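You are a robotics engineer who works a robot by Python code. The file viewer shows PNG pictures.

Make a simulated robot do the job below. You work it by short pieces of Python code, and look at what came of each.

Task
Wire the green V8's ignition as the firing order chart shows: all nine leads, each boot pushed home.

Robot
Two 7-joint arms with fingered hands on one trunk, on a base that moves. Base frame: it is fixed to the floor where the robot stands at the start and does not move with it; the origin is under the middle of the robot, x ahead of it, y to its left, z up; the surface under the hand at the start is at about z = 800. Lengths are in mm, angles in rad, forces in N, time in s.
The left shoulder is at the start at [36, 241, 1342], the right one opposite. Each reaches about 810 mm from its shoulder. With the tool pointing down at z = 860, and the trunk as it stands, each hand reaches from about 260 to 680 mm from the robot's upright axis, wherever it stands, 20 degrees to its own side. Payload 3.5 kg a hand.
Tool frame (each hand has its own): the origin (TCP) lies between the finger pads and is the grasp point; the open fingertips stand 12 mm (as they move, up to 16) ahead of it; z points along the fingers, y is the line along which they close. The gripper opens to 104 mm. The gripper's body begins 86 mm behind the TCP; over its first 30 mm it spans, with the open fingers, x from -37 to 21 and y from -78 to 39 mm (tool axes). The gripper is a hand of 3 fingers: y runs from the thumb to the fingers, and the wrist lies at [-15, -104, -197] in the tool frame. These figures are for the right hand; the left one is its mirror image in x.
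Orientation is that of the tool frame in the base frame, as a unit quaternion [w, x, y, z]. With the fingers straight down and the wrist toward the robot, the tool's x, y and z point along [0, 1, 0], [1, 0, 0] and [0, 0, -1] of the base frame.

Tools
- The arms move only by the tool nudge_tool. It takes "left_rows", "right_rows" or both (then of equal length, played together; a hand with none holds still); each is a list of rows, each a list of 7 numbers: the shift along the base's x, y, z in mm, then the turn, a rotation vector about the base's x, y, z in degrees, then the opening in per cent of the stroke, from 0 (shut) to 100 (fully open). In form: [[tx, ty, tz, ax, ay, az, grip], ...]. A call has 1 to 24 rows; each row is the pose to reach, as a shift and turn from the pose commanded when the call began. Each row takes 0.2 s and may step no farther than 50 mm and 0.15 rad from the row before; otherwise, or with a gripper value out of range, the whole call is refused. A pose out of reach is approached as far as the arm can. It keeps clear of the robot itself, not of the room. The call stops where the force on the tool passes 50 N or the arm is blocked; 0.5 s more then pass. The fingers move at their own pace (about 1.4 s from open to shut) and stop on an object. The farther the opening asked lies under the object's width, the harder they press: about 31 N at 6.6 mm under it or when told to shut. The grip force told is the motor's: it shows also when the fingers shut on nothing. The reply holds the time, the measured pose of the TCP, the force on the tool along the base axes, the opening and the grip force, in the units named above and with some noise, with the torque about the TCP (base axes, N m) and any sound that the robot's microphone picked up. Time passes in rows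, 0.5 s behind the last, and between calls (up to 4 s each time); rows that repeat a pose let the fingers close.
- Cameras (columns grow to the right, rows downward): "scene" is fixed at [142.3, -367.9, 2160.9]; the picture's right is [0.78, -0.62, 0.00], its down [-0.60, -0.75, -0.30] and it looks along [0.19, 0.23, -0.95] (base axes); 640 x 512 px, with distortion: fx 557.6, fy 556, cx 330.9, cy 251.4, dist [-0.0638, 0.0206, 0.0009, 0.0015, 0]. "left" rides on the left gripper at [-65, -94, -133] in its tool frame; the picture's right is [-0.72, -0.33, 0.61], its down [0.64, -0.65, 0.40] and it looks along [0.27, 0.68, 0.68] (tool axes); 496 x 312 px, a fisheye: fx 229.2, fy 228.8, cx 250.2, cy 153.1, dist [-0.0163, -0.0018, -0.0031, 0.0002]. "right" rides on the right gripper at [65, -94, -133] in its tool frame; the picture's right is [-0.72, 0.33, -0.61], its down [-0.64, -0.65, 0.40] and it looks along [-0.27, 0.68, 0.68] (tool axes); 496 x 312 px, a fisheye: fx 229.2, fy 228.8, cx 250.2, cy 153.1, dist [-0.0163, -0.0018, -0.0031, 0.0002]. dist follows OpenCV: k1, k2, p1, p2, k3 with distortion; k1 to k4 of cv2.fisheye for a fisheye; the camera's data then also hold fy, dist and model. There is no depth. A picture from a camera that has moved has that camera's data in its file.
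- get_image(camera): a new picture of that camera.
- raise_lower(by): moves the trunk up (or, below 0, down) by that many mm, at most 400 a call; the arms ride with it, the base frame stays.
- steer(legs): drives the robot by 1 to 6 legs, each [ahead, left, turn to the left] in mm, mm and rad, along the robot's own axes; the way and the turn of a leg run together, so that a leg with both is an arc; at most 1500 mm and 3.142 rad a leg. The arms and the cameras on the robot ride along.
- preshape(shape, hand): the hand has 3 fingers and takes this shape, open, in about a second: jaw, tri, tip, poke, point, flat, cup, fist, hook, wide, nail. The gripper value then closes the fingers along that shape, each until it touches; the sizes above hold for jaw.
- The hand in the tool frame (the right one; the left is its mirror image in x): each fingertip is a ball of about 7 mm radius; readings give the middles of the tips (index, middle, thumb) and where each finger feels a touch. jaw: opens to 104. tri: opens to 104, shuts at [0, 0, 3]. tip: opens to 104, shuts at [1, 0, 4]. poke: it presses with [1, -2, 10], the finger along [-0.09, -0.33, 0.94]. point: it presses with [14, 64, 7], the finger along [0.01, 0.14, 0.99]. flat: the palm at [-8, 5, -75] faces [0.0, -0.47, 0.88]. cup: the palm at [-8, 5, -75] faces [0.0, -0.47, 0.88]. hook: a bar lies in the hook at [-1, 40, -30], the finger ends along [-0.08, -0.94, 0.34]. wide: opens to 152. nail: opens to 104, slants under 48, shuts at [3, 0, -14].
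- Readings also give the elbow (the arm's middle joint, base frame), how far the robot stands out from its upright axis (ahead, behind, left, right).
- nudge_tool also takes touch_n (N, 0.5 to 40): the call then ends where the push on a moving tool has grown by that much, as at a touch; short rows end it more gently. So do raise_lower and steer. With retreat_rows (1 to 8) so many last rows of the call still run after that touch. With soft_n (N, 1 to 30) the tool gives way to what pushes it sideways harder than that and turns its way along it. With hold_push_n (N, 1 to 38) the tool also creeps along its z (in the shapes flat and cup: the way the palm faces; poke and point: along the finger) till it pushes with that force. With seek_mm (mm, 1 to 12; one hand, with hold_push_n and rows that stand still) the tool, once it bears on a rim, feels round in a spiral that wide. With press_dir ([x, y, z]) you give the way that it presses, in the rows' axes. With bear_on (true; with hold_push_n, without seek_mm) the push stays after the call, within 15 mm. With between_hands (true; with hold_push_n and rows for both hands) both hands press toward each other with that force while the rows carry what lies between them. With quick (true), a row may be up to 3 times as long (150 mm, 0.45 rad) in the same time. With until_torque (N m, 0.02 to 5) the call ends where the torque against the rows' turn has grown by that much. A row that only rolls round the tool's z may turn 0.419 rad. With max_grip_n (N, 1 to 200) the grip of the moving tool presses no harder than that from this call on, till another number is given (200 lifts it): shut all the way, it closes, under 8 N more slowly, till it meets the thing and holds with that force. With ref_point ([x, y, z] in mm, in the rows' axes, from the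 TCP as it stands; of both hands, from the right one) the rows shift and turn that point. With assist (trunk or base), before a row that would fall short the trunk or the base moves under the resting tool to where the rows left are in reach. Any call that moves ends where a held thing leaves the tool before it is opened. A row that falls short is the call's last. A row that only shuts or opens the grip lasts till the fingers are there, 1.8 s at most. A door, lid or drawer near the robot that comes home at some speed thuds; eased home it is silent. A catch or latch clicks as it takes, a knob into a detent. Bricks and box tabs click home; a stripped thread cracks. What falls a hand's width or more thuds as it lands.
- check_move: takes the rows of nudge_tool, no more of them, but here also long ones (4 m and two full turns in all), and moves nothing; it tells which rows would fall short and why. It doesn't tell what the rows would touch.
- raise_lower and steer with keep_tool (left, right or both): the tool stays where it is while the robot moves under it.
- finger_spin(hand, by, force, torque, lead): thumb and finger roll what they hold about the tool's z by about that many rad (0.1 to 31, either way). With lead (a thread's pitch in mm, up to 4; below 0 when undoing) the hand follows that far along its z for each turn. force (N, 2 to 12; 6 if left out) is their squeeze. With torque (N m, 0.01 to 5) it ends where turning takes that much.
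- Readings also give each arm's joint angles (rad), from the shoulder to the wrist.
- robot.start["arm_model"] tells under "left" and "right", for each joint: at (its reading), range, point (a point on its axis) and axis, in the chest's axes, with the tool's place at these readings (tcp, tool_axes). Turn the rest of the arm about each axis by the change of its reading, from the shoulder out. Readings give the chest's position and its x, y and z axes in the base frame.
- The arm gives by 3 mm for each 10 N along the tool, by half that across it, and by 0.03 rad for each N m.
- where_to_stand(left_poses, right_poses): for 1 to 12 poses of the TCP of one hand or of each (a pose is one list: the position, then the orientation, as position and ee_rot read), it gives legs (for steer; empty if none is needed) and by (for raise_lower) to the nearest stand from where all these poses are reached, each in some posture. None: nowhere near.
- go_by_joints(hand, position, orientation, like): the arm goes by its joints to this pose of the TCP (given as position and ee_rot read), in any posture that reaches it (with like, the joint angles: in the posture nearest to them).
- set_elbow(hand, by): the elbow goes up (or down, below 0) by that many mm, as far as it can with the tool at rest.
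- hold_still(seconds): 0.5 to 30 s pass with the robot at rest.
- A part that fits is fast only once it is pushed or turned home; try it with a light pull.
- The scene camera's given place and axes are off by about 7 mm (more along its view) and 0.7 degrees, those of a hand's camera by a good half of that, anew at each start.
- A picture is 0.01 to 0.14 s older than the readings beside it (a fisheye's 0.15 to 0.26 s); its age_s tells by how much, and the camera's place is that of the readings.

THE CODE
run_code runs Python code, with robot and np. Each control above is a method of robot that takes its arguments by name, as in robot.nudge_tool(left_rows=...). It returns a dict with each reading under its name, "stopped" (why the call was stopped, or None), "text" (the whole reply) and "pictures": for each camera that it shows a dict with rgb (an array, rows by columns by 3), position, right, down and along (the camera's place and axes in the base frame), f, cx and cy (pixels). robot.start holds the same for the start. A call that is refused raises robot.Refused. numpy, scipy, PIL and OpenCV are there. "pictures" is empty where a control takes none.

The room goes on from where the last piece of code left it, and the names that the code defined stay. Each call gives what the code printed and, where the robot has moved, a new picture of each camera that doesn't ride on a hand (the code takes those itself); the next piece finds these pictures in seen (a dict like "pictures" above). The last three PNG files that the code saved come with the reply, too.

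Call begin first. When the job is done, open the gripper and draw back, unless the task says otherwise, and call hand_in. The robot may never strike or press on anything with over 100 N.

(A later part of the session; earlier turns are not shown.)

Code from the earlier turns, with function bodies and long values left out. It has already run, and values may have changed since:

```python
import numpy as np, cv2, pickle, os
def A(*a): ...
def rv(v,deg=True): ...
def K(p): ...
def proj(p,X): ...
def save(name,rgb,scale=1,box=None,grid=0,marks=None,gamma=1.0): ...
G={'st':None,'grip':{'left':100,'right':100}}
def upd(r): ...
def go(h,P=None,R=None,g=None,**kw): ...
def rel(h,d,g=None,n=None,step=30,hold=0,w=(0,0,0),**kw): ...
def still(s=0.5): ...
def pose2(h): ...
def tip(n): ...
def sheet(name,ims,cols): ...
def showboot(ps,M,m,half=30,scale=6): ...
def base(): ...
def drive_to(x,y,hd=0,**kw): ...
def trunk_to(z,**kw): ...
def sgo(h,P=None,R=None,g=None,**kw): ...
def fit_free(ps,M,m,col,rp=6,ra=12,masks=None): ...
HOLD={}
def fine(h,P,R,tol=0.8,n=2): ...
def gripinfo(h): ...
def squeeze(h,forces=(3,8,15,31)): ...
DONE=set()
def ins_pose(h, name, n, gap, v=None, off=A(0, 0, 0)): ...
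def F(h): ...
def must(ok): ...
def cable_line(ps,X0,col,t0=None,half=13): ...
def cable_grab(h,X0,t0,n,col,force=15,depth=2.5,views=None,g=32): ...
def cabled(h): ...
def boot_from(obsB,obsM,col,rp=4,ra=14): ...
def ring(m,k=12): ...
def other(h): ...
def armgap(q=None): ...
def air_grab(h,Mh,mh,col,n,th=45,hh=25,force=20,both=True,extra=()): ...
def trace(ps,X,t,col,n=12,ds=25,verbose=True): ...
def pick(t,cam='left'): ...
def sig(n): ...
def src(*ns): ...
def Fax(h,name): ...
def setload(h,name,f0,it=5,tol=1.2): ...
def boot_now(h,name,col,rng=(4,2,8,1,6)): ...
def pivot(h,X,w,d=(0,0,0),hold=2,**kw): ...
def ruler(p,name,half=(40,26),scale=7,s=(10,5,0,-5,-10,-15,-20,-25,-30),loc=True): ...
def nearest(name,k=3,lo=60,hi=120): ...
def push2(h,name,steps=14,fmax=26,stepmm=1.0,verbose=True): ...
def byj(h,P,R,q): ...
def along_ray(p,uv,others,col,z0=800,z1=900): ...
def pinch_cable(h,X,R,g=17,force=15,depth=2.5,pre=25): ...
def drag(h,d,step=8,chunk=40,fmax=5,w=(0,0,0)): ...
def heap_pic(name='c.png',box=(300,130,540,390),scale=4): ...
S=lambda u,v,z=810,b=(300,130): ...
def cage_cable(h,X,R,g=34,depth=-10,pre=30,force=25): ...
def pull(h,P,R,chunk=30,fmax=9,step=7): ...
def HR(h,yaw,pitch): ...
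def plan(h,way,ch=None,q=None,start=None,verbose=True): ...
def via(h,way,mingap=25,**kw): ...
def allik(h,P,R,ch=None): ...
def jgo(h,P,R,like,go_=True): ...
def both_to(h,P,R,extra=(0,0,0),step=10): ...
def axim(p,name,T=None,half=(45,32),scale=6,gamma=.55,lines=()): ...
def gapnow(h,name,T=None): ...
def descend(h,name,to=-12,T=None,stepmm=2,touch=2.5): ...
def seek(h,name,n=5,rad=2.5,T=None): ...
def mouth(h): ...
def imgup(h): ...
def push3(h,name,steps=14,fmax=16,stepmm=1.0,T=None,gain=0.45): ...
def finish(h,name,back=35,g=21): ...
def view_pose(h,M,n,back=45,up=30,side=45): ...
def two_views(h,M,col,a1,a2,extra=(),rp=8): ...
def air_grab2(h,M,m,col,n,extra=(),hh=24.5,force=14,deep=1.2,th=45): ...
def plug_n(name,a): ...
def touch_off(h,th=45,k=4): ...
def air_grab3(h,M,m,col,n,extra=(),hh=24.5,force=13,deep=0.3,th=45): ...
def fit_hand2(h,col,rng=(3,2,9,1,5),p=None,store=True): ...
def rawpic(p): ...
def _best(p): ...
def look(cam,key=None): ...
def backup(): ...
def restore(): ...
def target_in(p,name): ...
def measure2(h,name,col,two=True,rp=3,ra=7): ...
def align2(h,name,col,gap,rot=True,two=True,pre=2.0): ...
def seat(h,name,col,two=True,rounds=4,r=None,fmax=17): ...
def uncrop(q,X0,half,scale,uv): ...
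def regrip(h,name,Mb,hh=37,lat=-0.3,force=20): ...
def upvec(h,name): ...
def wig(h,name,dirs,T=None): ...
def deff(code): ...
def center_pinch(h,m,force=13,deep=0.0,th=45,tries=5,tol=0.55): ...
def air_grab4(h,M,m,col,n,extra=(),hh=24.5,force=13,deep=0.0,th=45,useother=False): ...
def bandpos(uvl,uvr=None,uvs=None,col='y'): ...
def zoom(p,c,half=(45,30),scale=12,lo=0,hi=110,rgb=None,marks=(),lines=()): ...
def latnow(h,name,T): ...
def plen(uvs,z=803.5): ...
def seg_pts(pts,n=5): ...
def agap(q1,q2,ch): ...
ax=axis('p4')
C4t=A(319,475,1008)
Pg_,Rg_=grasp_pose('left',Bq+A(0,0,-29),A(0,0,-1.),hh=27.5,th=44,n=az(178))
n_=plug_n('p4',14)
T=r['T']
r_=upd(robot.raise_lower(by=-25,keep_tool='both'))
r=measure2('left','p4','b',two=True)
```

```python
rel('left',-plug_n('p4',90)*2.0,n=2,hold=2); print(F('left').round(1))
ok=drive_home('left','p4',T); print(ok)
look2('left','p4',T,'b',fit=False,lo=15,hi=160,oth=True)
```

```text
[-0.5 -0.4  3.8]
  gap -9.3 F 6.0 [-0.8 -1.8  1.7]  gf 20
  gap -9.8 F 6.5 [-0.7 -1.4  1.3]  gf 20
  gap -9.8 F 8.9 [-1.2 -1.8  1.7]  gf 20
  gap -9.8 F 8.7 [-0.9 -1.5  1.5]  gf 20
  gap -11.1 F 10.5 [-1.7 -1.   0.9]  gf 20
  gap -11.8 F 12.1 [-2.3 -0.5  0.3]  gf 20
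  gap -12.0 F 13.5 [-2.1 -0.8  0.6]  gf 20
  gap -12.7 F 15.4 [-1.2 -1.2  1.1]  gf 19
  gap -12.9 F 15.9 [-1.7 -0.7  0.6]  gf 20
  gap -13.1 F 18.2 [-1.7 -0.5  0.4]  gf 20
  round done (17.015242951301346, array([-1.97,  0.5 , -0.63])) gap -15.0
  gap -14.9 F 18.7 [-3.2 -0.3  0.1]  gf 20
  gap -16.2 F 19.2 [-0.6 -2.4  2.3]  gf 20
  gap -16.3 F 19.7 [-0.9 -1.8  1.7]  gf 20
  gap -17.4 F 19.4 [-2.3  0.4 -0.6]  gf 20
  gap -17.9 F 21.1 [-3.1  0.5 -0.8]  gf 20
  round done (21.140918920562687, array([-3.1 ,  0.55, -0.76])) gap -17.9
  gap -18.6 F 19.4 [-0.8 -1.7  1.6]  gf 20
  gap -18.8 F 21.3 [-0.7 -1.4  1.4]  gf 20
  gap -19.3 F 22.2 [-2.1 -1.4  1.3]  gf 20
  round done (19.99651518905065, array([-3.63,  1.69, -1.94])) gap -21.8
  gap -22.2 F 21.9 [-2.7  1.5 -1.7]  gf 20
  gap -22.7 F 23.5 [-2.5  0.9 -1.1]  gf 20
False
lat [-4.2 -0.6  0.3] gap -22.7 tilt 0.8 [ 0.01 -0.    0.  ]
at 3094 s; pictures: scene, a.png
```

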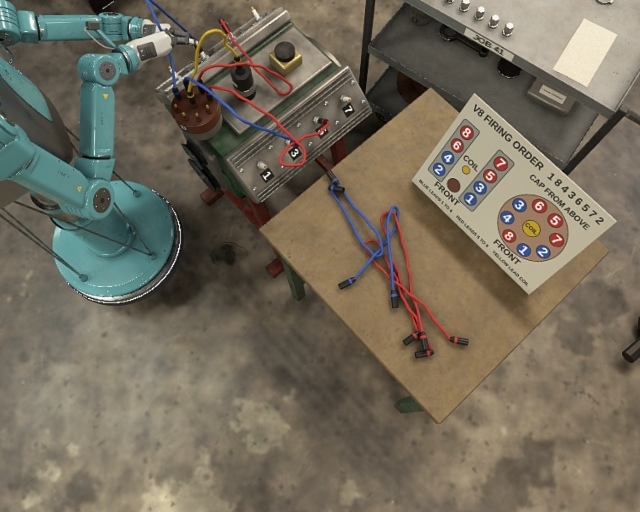

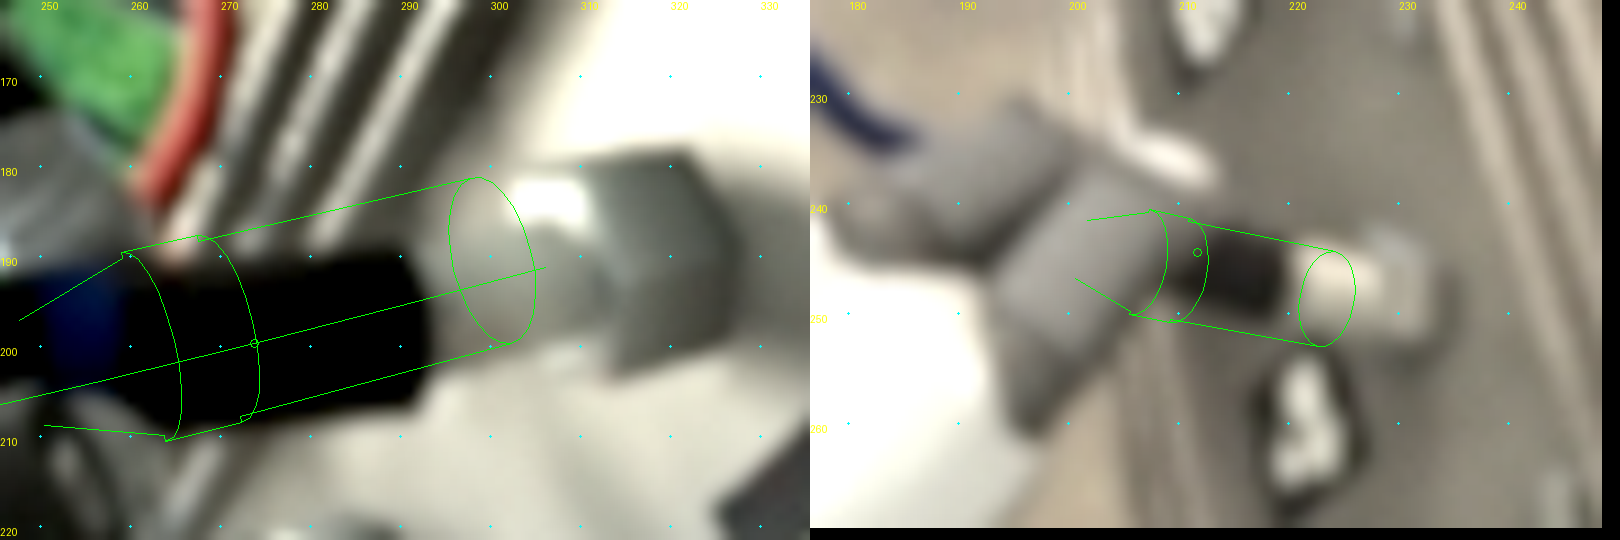

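```python
setload('left','p4',2,it=8)
print(pinch_lat('left','p4',T),F('left').round(1)); gripinfo('left')
rel('left',-plug_n('p4',90)*3.5+A(2.5,0,0),n=3,hold=2); print(F('left').round(1),pinch_lat('left','p4',T))
HOLD['left']=A(26,0,44,0,-8)
r=measure2('left','p4','b',two=True); sheet('a.png',r['ims'],2); print(r['T']-tip('p4'))
```

```text
(array([-4.05, -1.81,  1.53]), np.float64(18.8012306361827)) [2.3 2.4 0.1]
left w 11.0 gf 19.8 tips [[-3.6, 12.2, 3.8], [9.5, -2.4, -59.5], [4.8, -11.1, 1.8]] touch [[-2.1, 9.4, 5.1], None, [4.7, -6.0, 2.9]]
[-2.7  1.5  4. ] (array([-2.62, -1.55,  1.37]), np.float64(19.03853427456918))
hold [30.3 -0.8 40.1 -0.1 -6.1] score 23 | lat [ 1.5  1.7 -1.6] gap -14.3 tilt 7.0 [(0, False), (1, False)] sin 0.95 [ 0.5 -0.4  0.2]
[0. 0. 0.]
at 3099 s; pictures: scene, a.png
```

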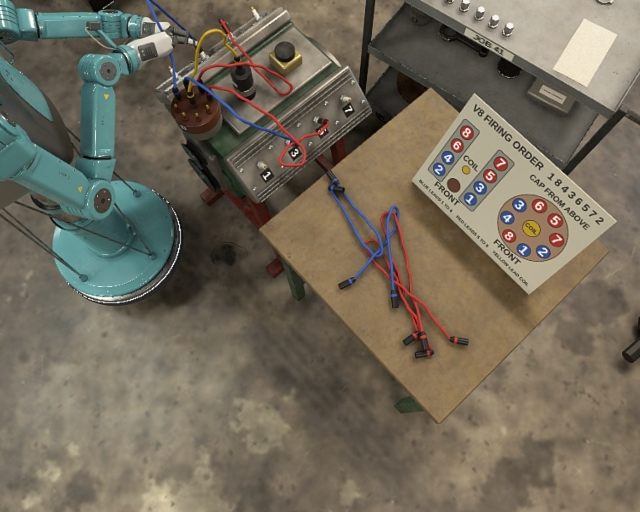

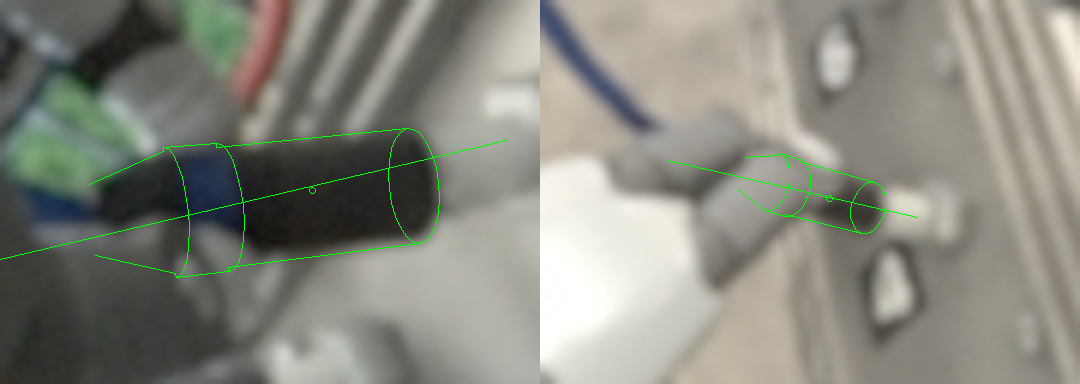

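```python
T=tip('p4')+A(0.8,0.3,-0.2)
setload('left','p4',1.0)
rel('left',(0,0,0),g=22,hold=4,max_grip_n=200)
still(0.5); pl=look('left'); p=look('right')
M,m,s=fit_free([pl,p],T-ax*13,-ax,'b',rp=4,ra=10)
d=M-T; print('gap',d@ax,'lat',(d-ax*(d@ax)).round(1),'tail lean',(-m-ax*(-m@ax)).round(2),'tilt',np.degrees(np.arccos(-m@ax)),s, F('left').round(1),F('right').round(1))
sheet('a.png',showboot([pl,p],M,m,half=35,scale=7)+[np.array(ruler(pl,'p4',loc=False))],3)
```

```text
gap -15.134298647942323 lat [ 0.2  0.7 -0.7] tail lean [ 0.01 -0.04  0.04] tilt 2.9974978211554713 24.444092554101214 [-0.4 -0.2  0.2] [ 0.8  1.6 -0.2]
at 3105 s; pictures: scene, a.png
```

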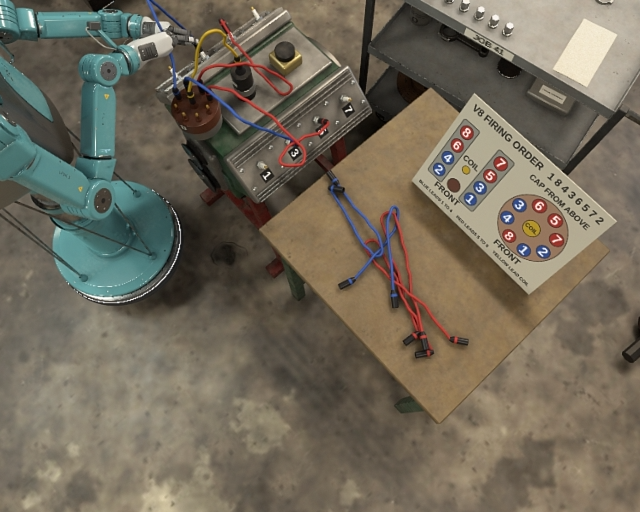

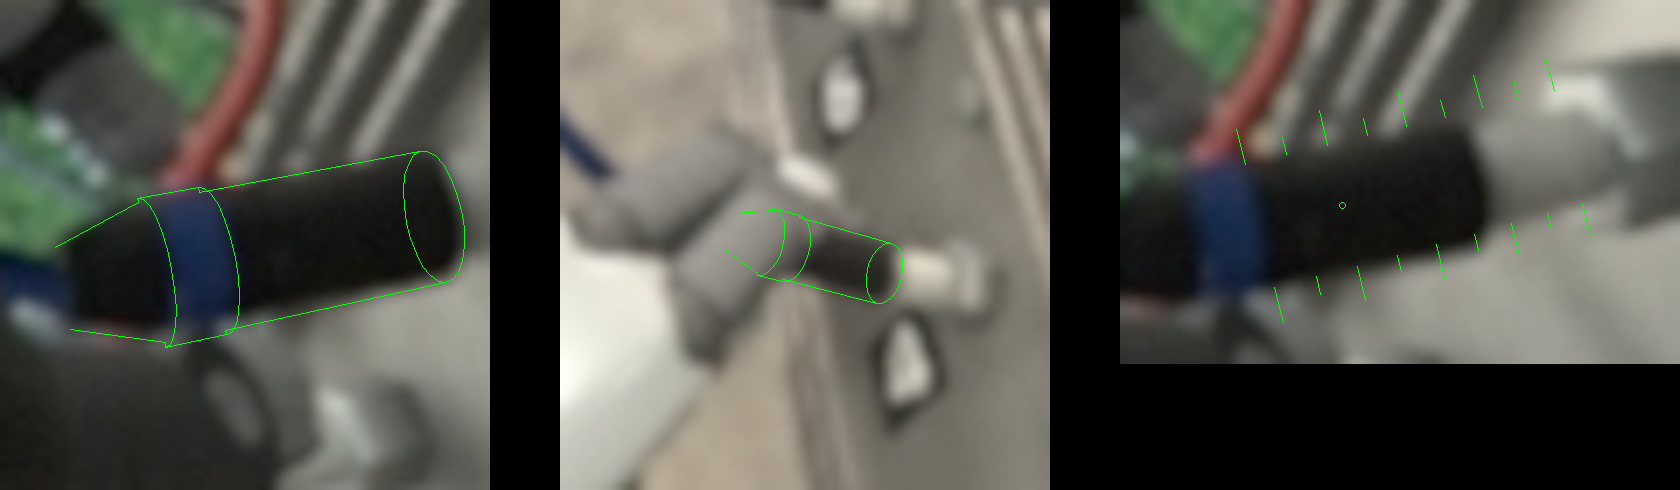

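```python
Hn=A(36.5,-0.4,44,-0.8,0)
P,R=ins_pose('left','p4',n_,-15,v=Hn,off=T-tip('p4')-plug_n('p4',90)*1.0)
must(sgo('left',P,R,g=19,step=5)); fine('left',P,R); HOLD['left']=Hn
squeeze('left',(6,20)); print(touch_off('left',44),Fax('left','p4'),pinch_lat('left','p4',T))
push2('left','p4',steps=10,fmax=20.5)
look2('left','p4',T,'b',fit=False,lo=15,hi=160,oth=True)
```

```text
6 left w 8.0 gf 6.1 tips [[-0.1, 12.3, 5.5], [8.8, -3.0, -53.2], [0.2, -14.1, 3.2]] touch [[0.9, 6.4, 4.8], None, [0.0, -7.6, 3.5]]
20 left w 5.6 gf 19.8 tips [[-1.5, 11.3, 4.9], [9.2, -3.4, -58.2], [-0.5, -12.1, 3.0]] touch [[-0.7, 7.4, 5.3], None, [0.1, -8.0, 4.3]]
(-0.3566741797800861, 15.375) (1.0932607364590832, array([ 0.3 , -2.17,  2.19])) (array([-2.02, -1.33,  1.19]), np.float64(20.143539805703824))
 1 went 0.3 [-0.   0.2 -0.2] F 4.5 [-0.7 -1.8  1.8]  5.0 20.3 [-0.5, -12.1, 3.0]
 2 went 0.4 [-0.   0.2 -0.2] F 4.4 [-1.1 -2.2  2.1]  5.0 20.7 [-0.5, -12.1, 3.0]
 3 went 0.5 [-0.1  0.4 -0.4] F 5.3 [-0.4 -2.2  2.1]  5.0 20.2 [-0.5, -12.1, 3.0]
 4 went 1.2 [ 0.1  0.2 -0.2] F 8.4 [-1.3 -2.   1.9]  5.0 20.3 [0.4, -11.5, 3.6]
 5 went 1.1 [ 0.3  0.4 -0.4] F 10.2 [-1.4 -1.9  1.8]  5.0 19.9 [0.4, -11.5, 3.6]
 6 went 1.2 [ 0.7  0.3 -0.3] F 10.2 [-1.5 -2.1  2. ]  5.0 20.7 [0.4, -11.5, 3.6]
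 7 went 3.6 [ 0.2 -0.   0.1] F 11.9 [-1.7 -2.2  2.1] snap 5.0 20.0 [0.7, -11.7, 3.1]
lat [-0.5 -0.9  0.9] gap -18.8 tilt 0.7 [ 0.01 -0.01  0.01]
at 3120 s; pictures: scene, a.png
```

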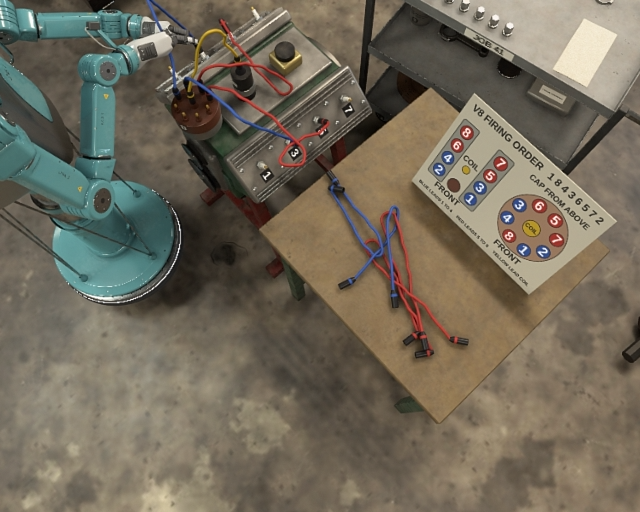

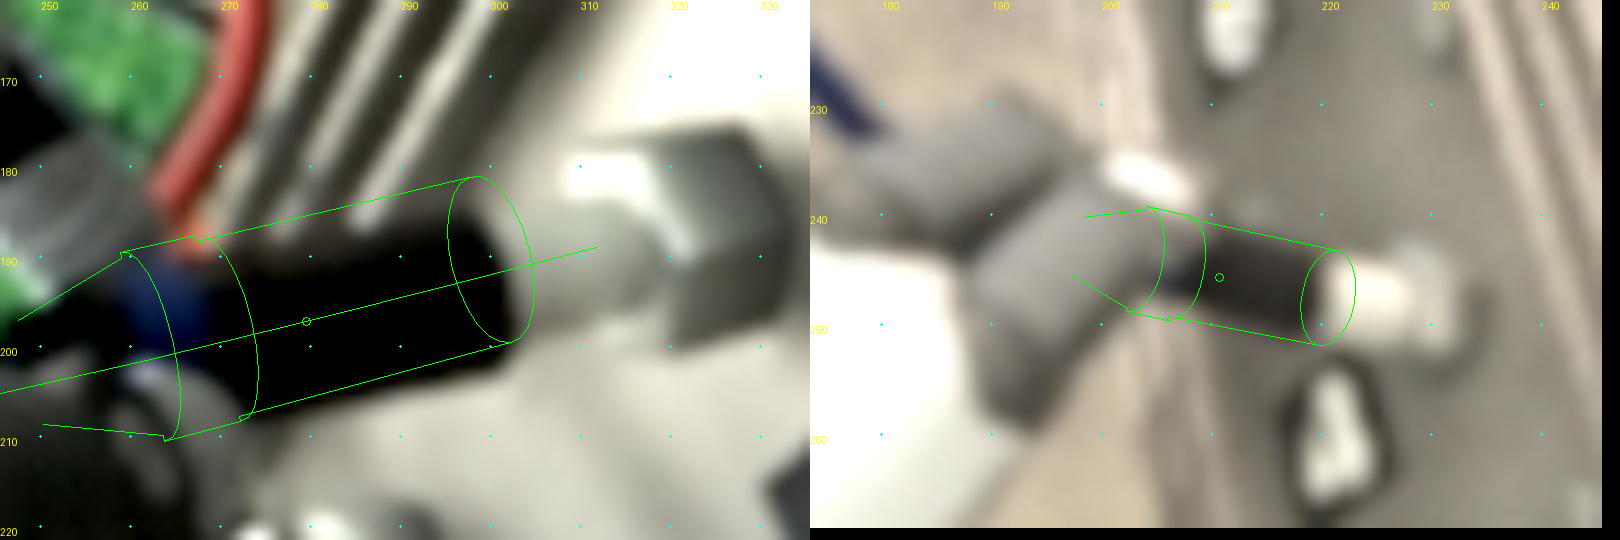

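```python
finish2('left','p4',back=45,g=24)
rel('left',(0,0,0),g=60,hold=3)
still(0.5); pl=look('left'); sheet('a.png',[ruler(pl,'p4',loc=False),ruler(pl,'p6',loc=False)],2); save('b.png',pl['rgb'],scale=2,gamma=0.8)
Ph0,Rh0=pose2('right')
for yw,X_ in ((-60,A(428,528,1040)),(-45,A(415,545,1045))):
    R_=rv((0,0,yw))@rv((38,0,0))@HR('right',0,8); print(np.linalg.norm(X_-C4t),plan('right',[(X_+R_[:,2]*9,R_)]))
```

```text
home push 16.7
pull -3.6 
pull -6.7 
released None [-0.5 -0.6 -0.6]
right path: margin 0.30 clear 93 armgap 164 [ 0.3 -0.1 -0.6  1.9 -0.8 -1.6  1.7]
125.35549449465708 (array([ 0.33, -0.11, -0.58,  1.86, -0.77, -1.58,  1.7 ]), np.float64(0.295490424521372), 93, 164)
right path: margin 0.41 clear 104 armgap 181 [ 0.3  0.  -0.6  2.  -0.6 -1.5  1.5]
124.43873994861889 (array([ 0.3 ,  0.01, -0.6 ,  2.  , -0.56, -1.5 ,  1.55]), np.float64(0.40788946749748334), 104, 181)
at 3134 s; pictures: scene, a.png, b.png
```

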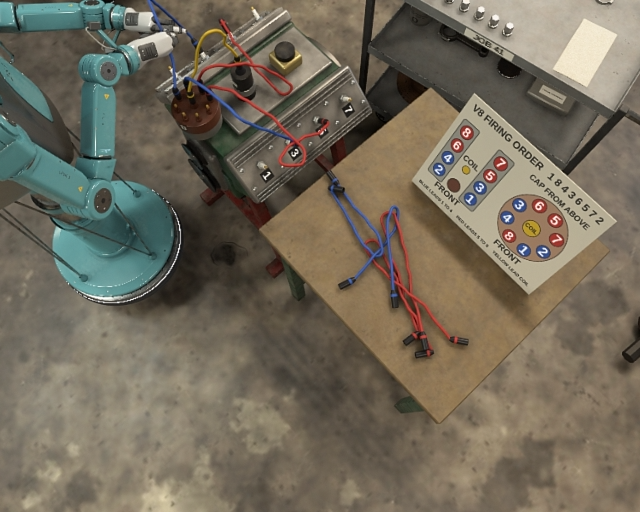

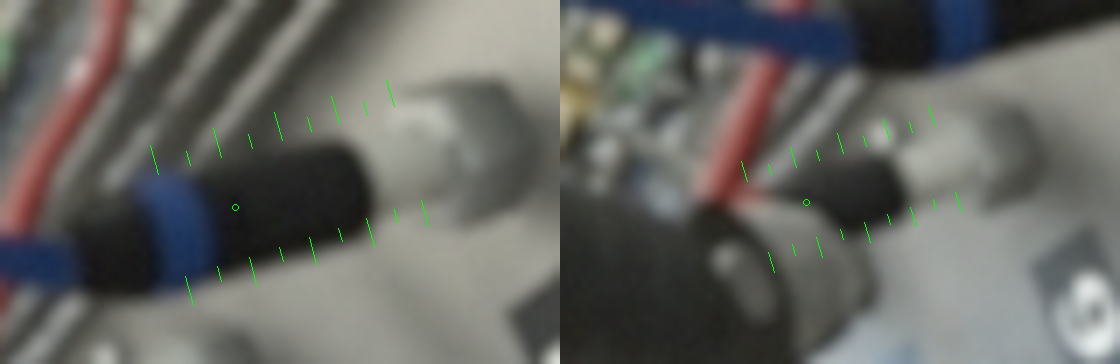

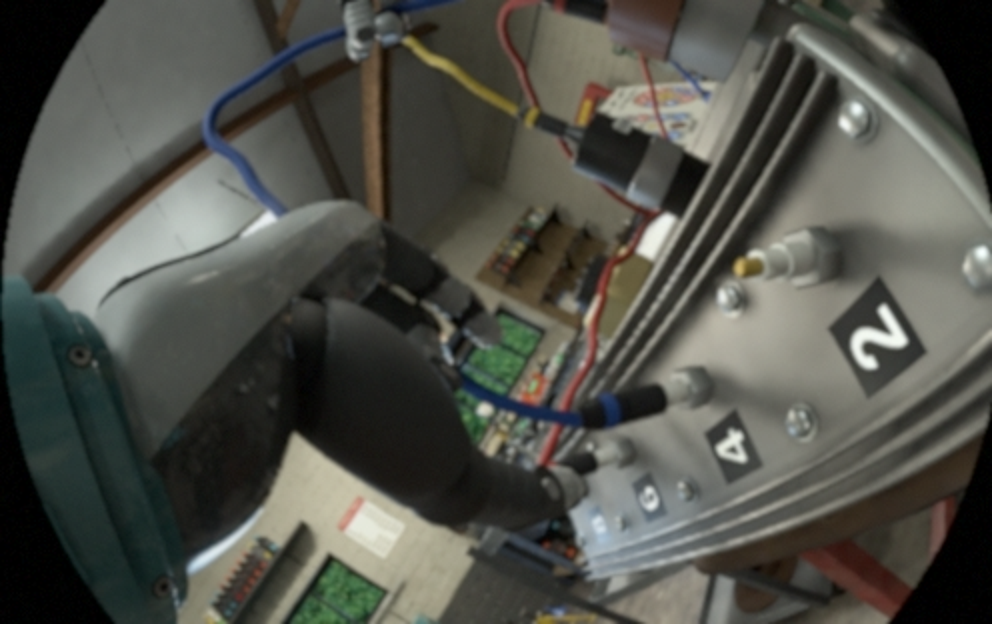

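```python
P0,R0=pose2('left'); go('left',P0-R0[:,2]*50+A(-40,20,10),None,step=15,touch_n=4)
R_=rv((0,0,-62))@rv((36,0,0))@HR('right',0,8); X_=A(430,528,1036)
ok=pull('right',X_+R_[:,2]*9,R_,chunk=25,fmax=4,step=6)
still(0.5); pl=look('left'); save('b.png',pl['rgb'],scale=2,gamma=0.8)
rel('right',(0,0,0),g=70,hold=5,max_grip_n=200)
Ph0,Rh0=pose2('right'); go('right',Ph0-Rh0[:,2]*35+A(0,0,45),None,step=12,touch_n=4)
still(1.5); p=look('right'); save('c.png',p['rgb'],scale=2,gamma=0.8)
sc=look('scene'); save('a.png',sc['rgb'],scale=4,box=(110,0,330,160),gamma=0.8)
```

```text
[ 392.  570. 1038.] [1.2 1.4 0.5] [ 0.1 -0.2  0.1] sp 4.2  92
[ 407.  555. 1034.] [ 1.7  1.3 -0.1] [-0.1  0.5  0.1] sp 4.7  92
[ 421.  541. 1032.] [2.  1.4 0.3] [-0.  -0.  -0.2] sp 4.7  93
[ 435.  532. 1026.] [ 1.6  1.2 -0. ] [-0.2 -0.2  0.3] sp 4.7  94
at 3151 s; pictures: scene, b.png, c.png, a.png
```

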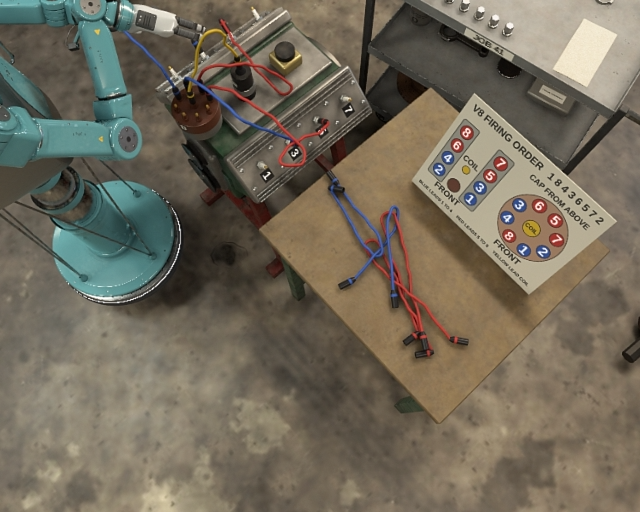

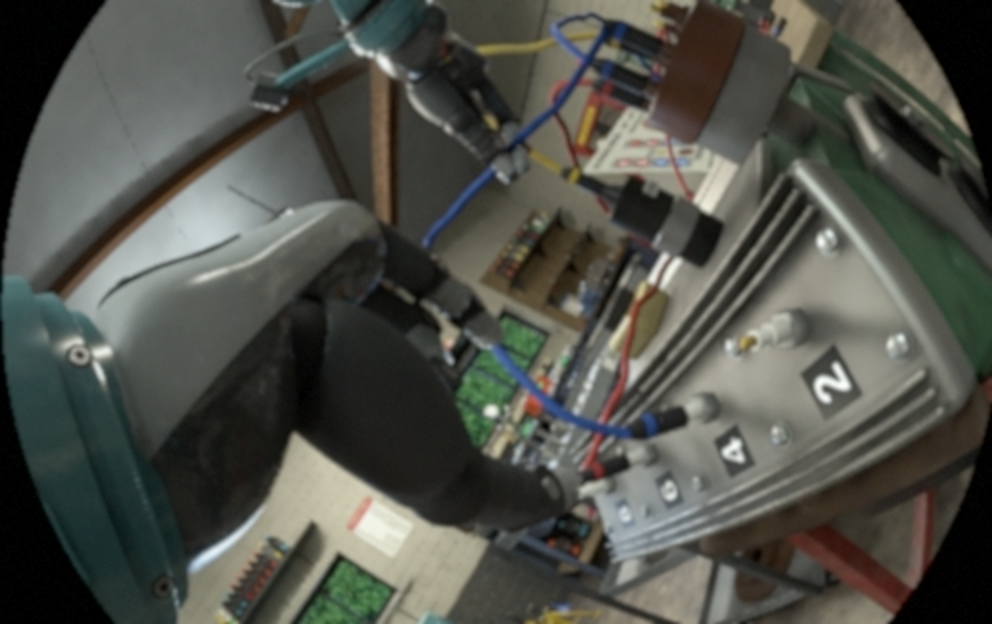

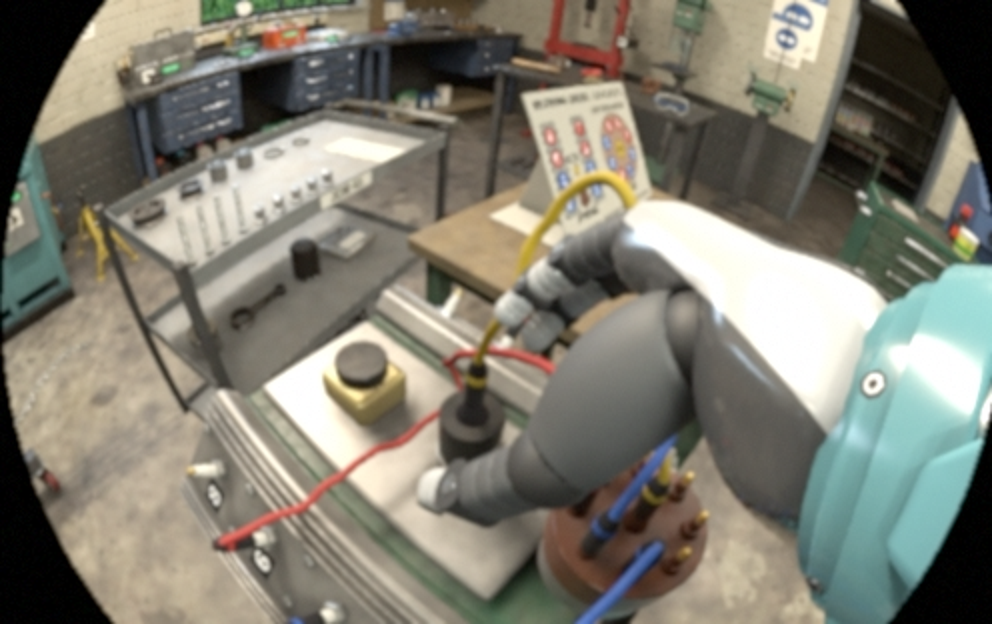

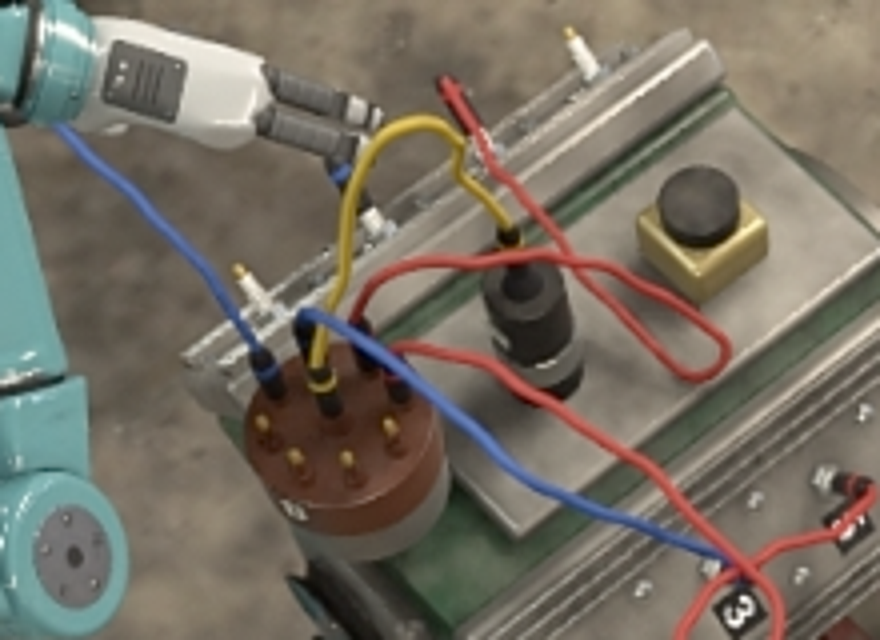

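```python
P0,R0=pose2('left'); print(P0)
go('left',P0+A(-20,90,0),None,g=30,step=15,touch_n=4)
go('right',pose2('right')[0]+A(-20,0,50),None,step=15)
go('left',P0+A(-10,130,110),Rg_,step=18)
still(1.5); pl=look('left'); p=look('right'); sc=look('scene')
save('b.png',pl['rgb'],scale=2,gamma=0.8); save('a.png',sc['rgb'],scale=4,box=(90,0,310,160),gamma=0.8)
```

```text
[364.29 730.67 934.31]
at 3161 s; pictures: scene, b.png, a.png
```

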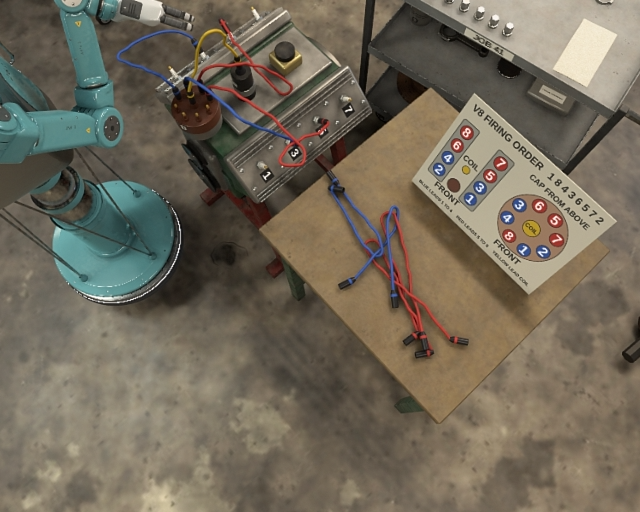

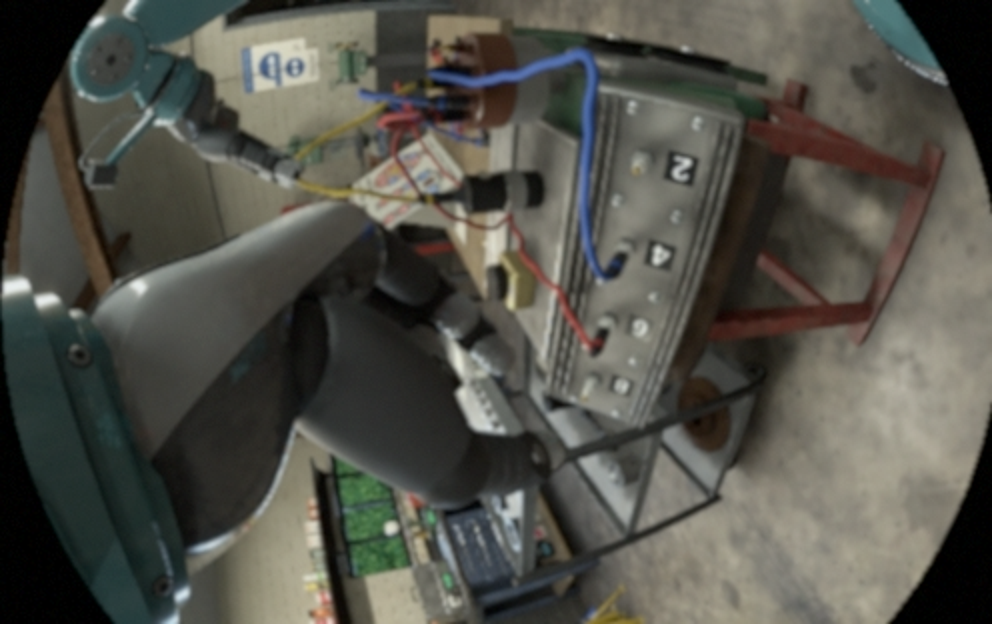

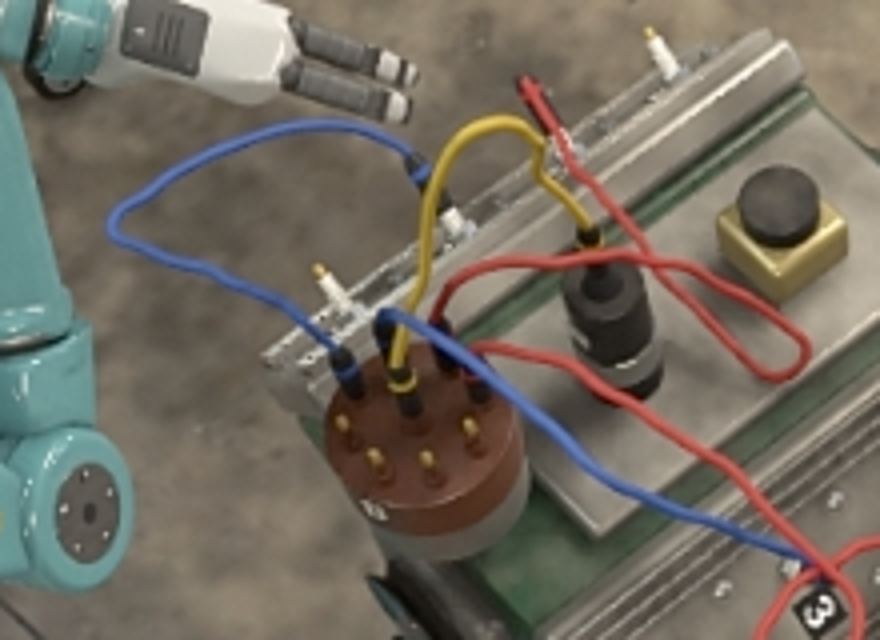

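```python
print(DONE)
trunk_to(1500)
upd(robot.preshape(shape='jaw',hand='left')); G['grip']['left']=30
upd(robot.preshape(shape='tip',hand='right')); G['grip']['right']=30
print(pose2('left')[0],pose2('right')[0],G['st']['left_joint angles'],G['st']['right_joint angles'])
via('right',[(A(400,430,1350),HR('right',0,15))],g=30)
print(allik('left',A(400,830,1260),HR('left',0,15)))
sc=look('scene'); save('a.png',sc['rgb'],scale=5,box=(310,160,490,370),gamma=0.8,grid=20)
```

```text
{'c5', 'c6', 'p4', 'c4', 'c0', 'p5', 'c3', 'p3', 'p6', 'coil'}
[ 355.41  861.61 1223.44] [ 395.98  523.45 1328.94] [0.239, 0.972, -0.353, 2.096, -1.869, 0.867, 1.831] [0.559, -0.12, -0.628, 2.032, -0.733, -2.009, 1.499]
right path: margin 0.10 clear 281 armgap 242 [ 0.6  0.2 -0.2  2.2  0.1 -1.9  0.3]
[(array([ 0.94,  0.87, -1.1 ,  2.15,  0.4 , -1.35,  1.15]), 0.36, 466, 221), (array([ 0.4 ,  0.34, -0.32,  2.15,  0.13, -1.55,  0.44]), 0.36, 466, 221)]
at 3172 s; pictures: scene, a.png
```

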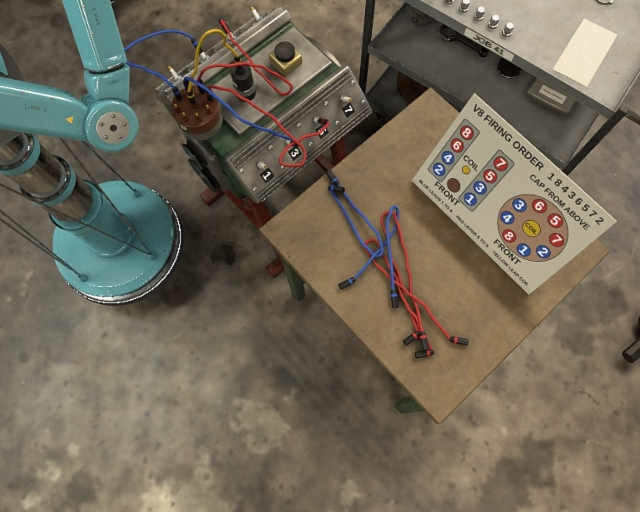

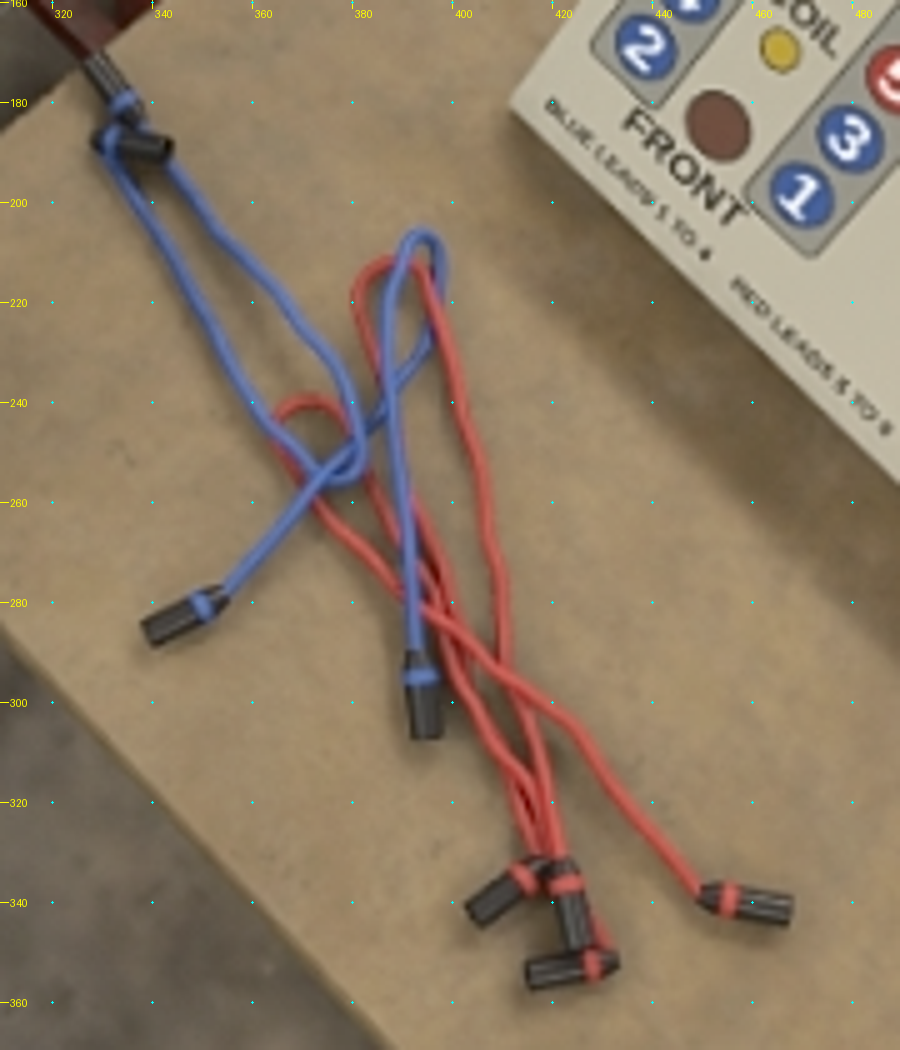

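```python
print(plen([(450,339),(437,323),(424,305),(410,294),(392,279),(374,262),(365,246),(371,239)]))
jgo('left',A(400,800,1260),HR('left',0,12),A(0.5,0.4,-0.5,2.1,0.15,-1.5,0.6))
drive_to(-20,-380,0); drive_to(20,-380,0)
print(base(),pose2('left')[0],pose2('right')[0])
trunk_to(1330)
via('right',[(A(480,-640,1100),HR('right',0,10))],step=25)
via('left',[(A(520,-215,960),HR('left',0,-10))],g=22,step=25)
still(0.8); pl=look('left'); save('b.png',pl['rgb'],scale=2.5,gamma=0.8)
```

```text
(array([[ 482.33, -401.95,  803.5 ],
       [ 483.58, -352.47,  803.5 ],
       [ 488.19, -298.47,  803.5 ],
       [ 479.2 , -255.6 ,  803.5 ],
       [ 468.96, -198.15,  803.5 ],
       [ 461.95, -135.81,  803.5 ],
       [ 471.15,  -88.73,  803.5 ],
       [ 495.23,  -83.73,  803.5 ]]), array([  0.  ,  49.5 , 103.7 , 147.5 , 205.85, 268.59, 316.56, 341.15]))
left joint path clear 452 armgap 190 tcp box [ 354.  773. 1225.] [ 477.  862. 1455.]
[0.613, 0.504, -0.627, 2.11, 0.244, -1.592, 0.749]
[  21.6  -381.3    -0.01] [ 512.09 -218.16 1260.52] [ 507.25 -587.4  1350.17]
right path: margin 0.22 clear 374 armgap 208 [ 0.4  0.6 -0.3  2.3  0.4 -1.6  0.6]
left path: margin 0.37 clear 207 armgap 237 [ 0.6  0.4 -0.6  1.7  0.3 -1.6  0.6]
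at 3196 s; pictures: scene, b.png
```

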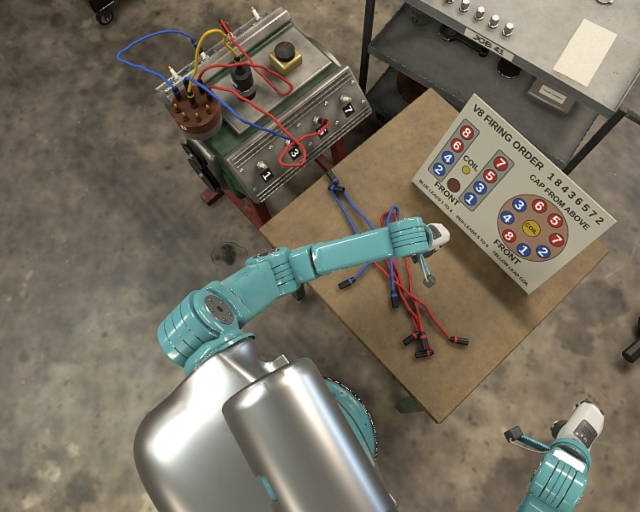

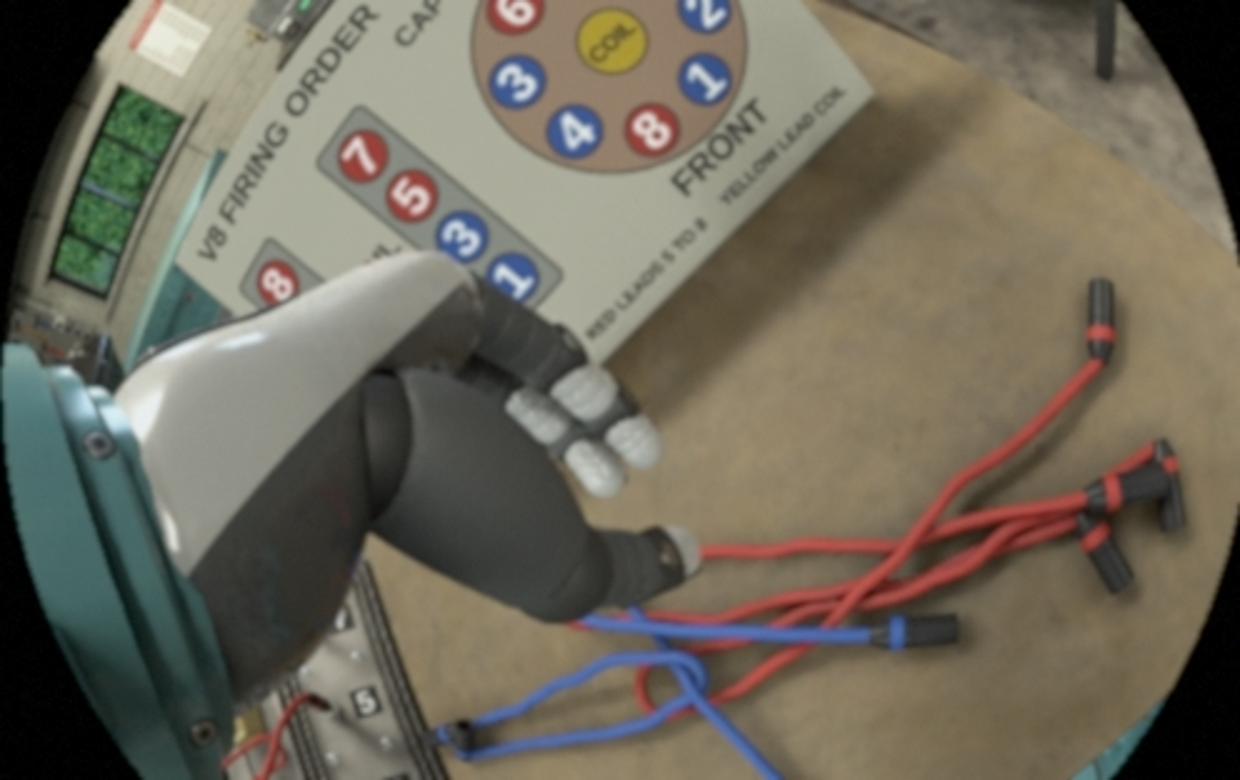

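```python
pa=pl
XF=A(488,-300,804)
via('left',[(XF+A(-25,10,70),HR('left',0,1))],g=22,step=20)
still(0.8); pl=look('left'); sc=look('scene')
for y in (-285,-300,-320):
    X,t,info=cable_line([pa,pl],A(487,y,805),'r',t0=A(0,1.,0),half=10); print(X.round(1),t.round(2),info)
save('b.png',pl['rgb'],scale=2.5,gamma=0.8,marks=proj(pl,np.array([XF])))
```

```text
left path: margin 0.52 clear 127 armgap 238 [ 0.3  0.2 -0.7  1.8 -0.1 -1.3  0.8]
[ 482.7 -287.   813.8] [-0.29  0.95  0.08] {'sc': [0.9, 0.92], 'cond': 0.26, 'res': array([-0., -0.])}
[ 485.1 -300.1  813.3] [-0.06  1.   -0.01] {'sc': [0.99, 0.95], 'cond': 0.24, 'res': array([-0.,  0.])}
[ 483.2 -319.3  813.4] [ 0.17  0.99 -0.  ] {'sc': [1.0, 0.97], 'cond': 0.2, 'res': array([-0., -0.])}
at 3200 s; pictures: scene, b.png
```

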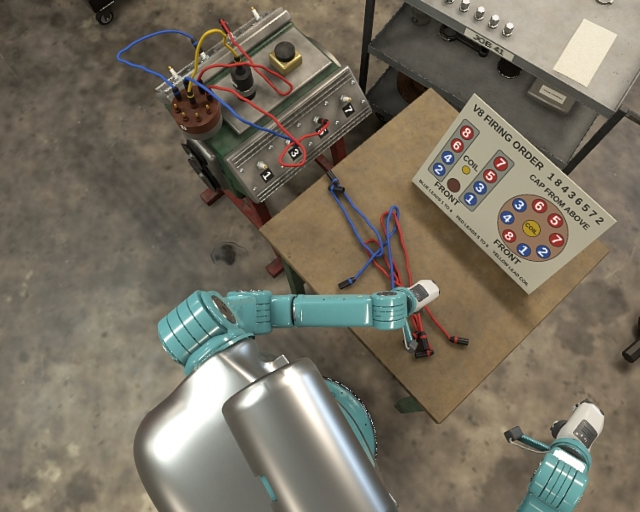

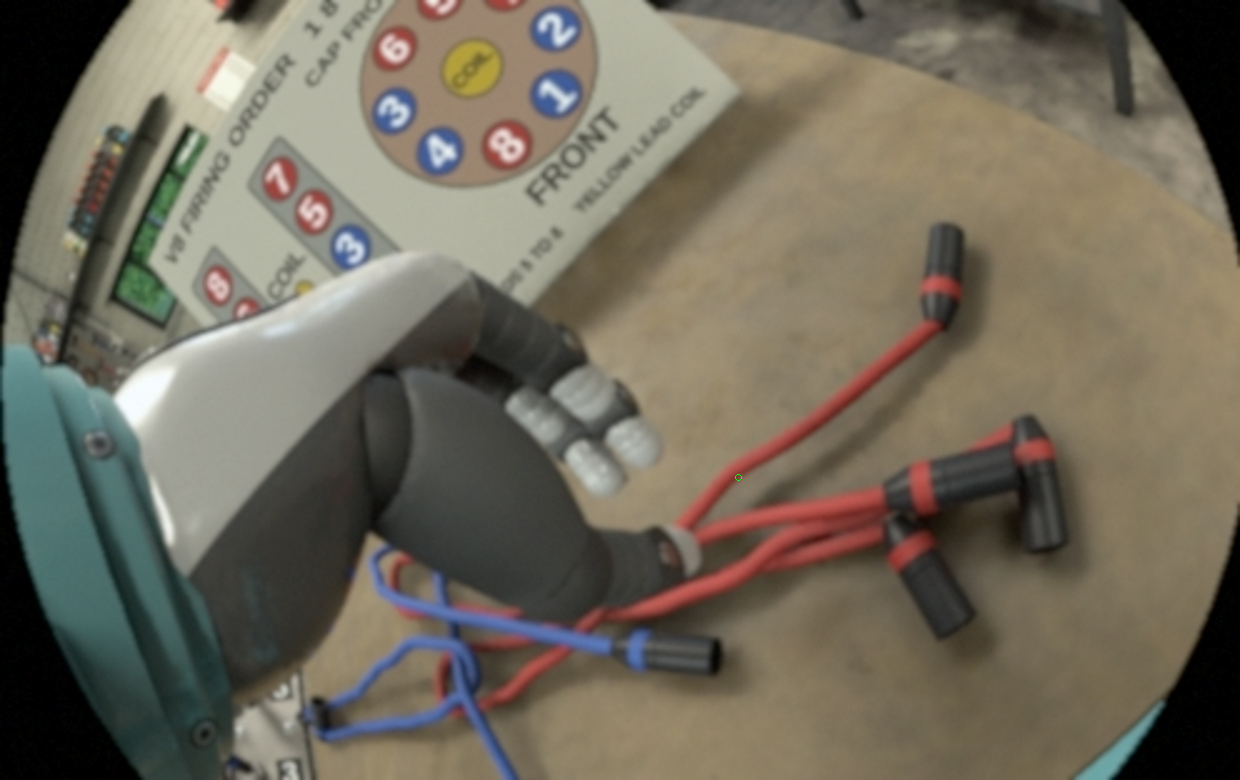

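```python
print(plen([(412,302),(415,312),(417,320)],z=812)[0].round(0))
XF=A(485.5,-306,813)
table_pinch('left',XF,HR('left',-3,1),g=19,force=18)
pl=look('left'); save('b.png',pl['rgb'],scale=2.5,gamma=0.8)
```

```text
[[ 468. -275.  812.]
 [ 457. -298.  812.]
 [ 448. -316.  812.]]
STOPPED: stopped in row 7 (left hand): the force on the tool changed by as much as was asked; the commanded pose now lies on the row's line, as far along as the tool got
stopped in row 7 (left hand): the force on the tool changed by as much as was asked; the commanded pose now lies on the row's line, as far along as the tool got [ 486.5 -306.8  816.7] [-0.1 -0.9  1.8]
18 left w 0.2 gf 18.1 tips [[-6.2, 2.8, 3.5], [11.1, 3.1, 5.3], [0.1, -15.7, 4.9]] touch None
[0.25 0.59 0.34]
left tip spread 15.2 gf 17.4
at 3208 s; pictures: scene, b.png
```

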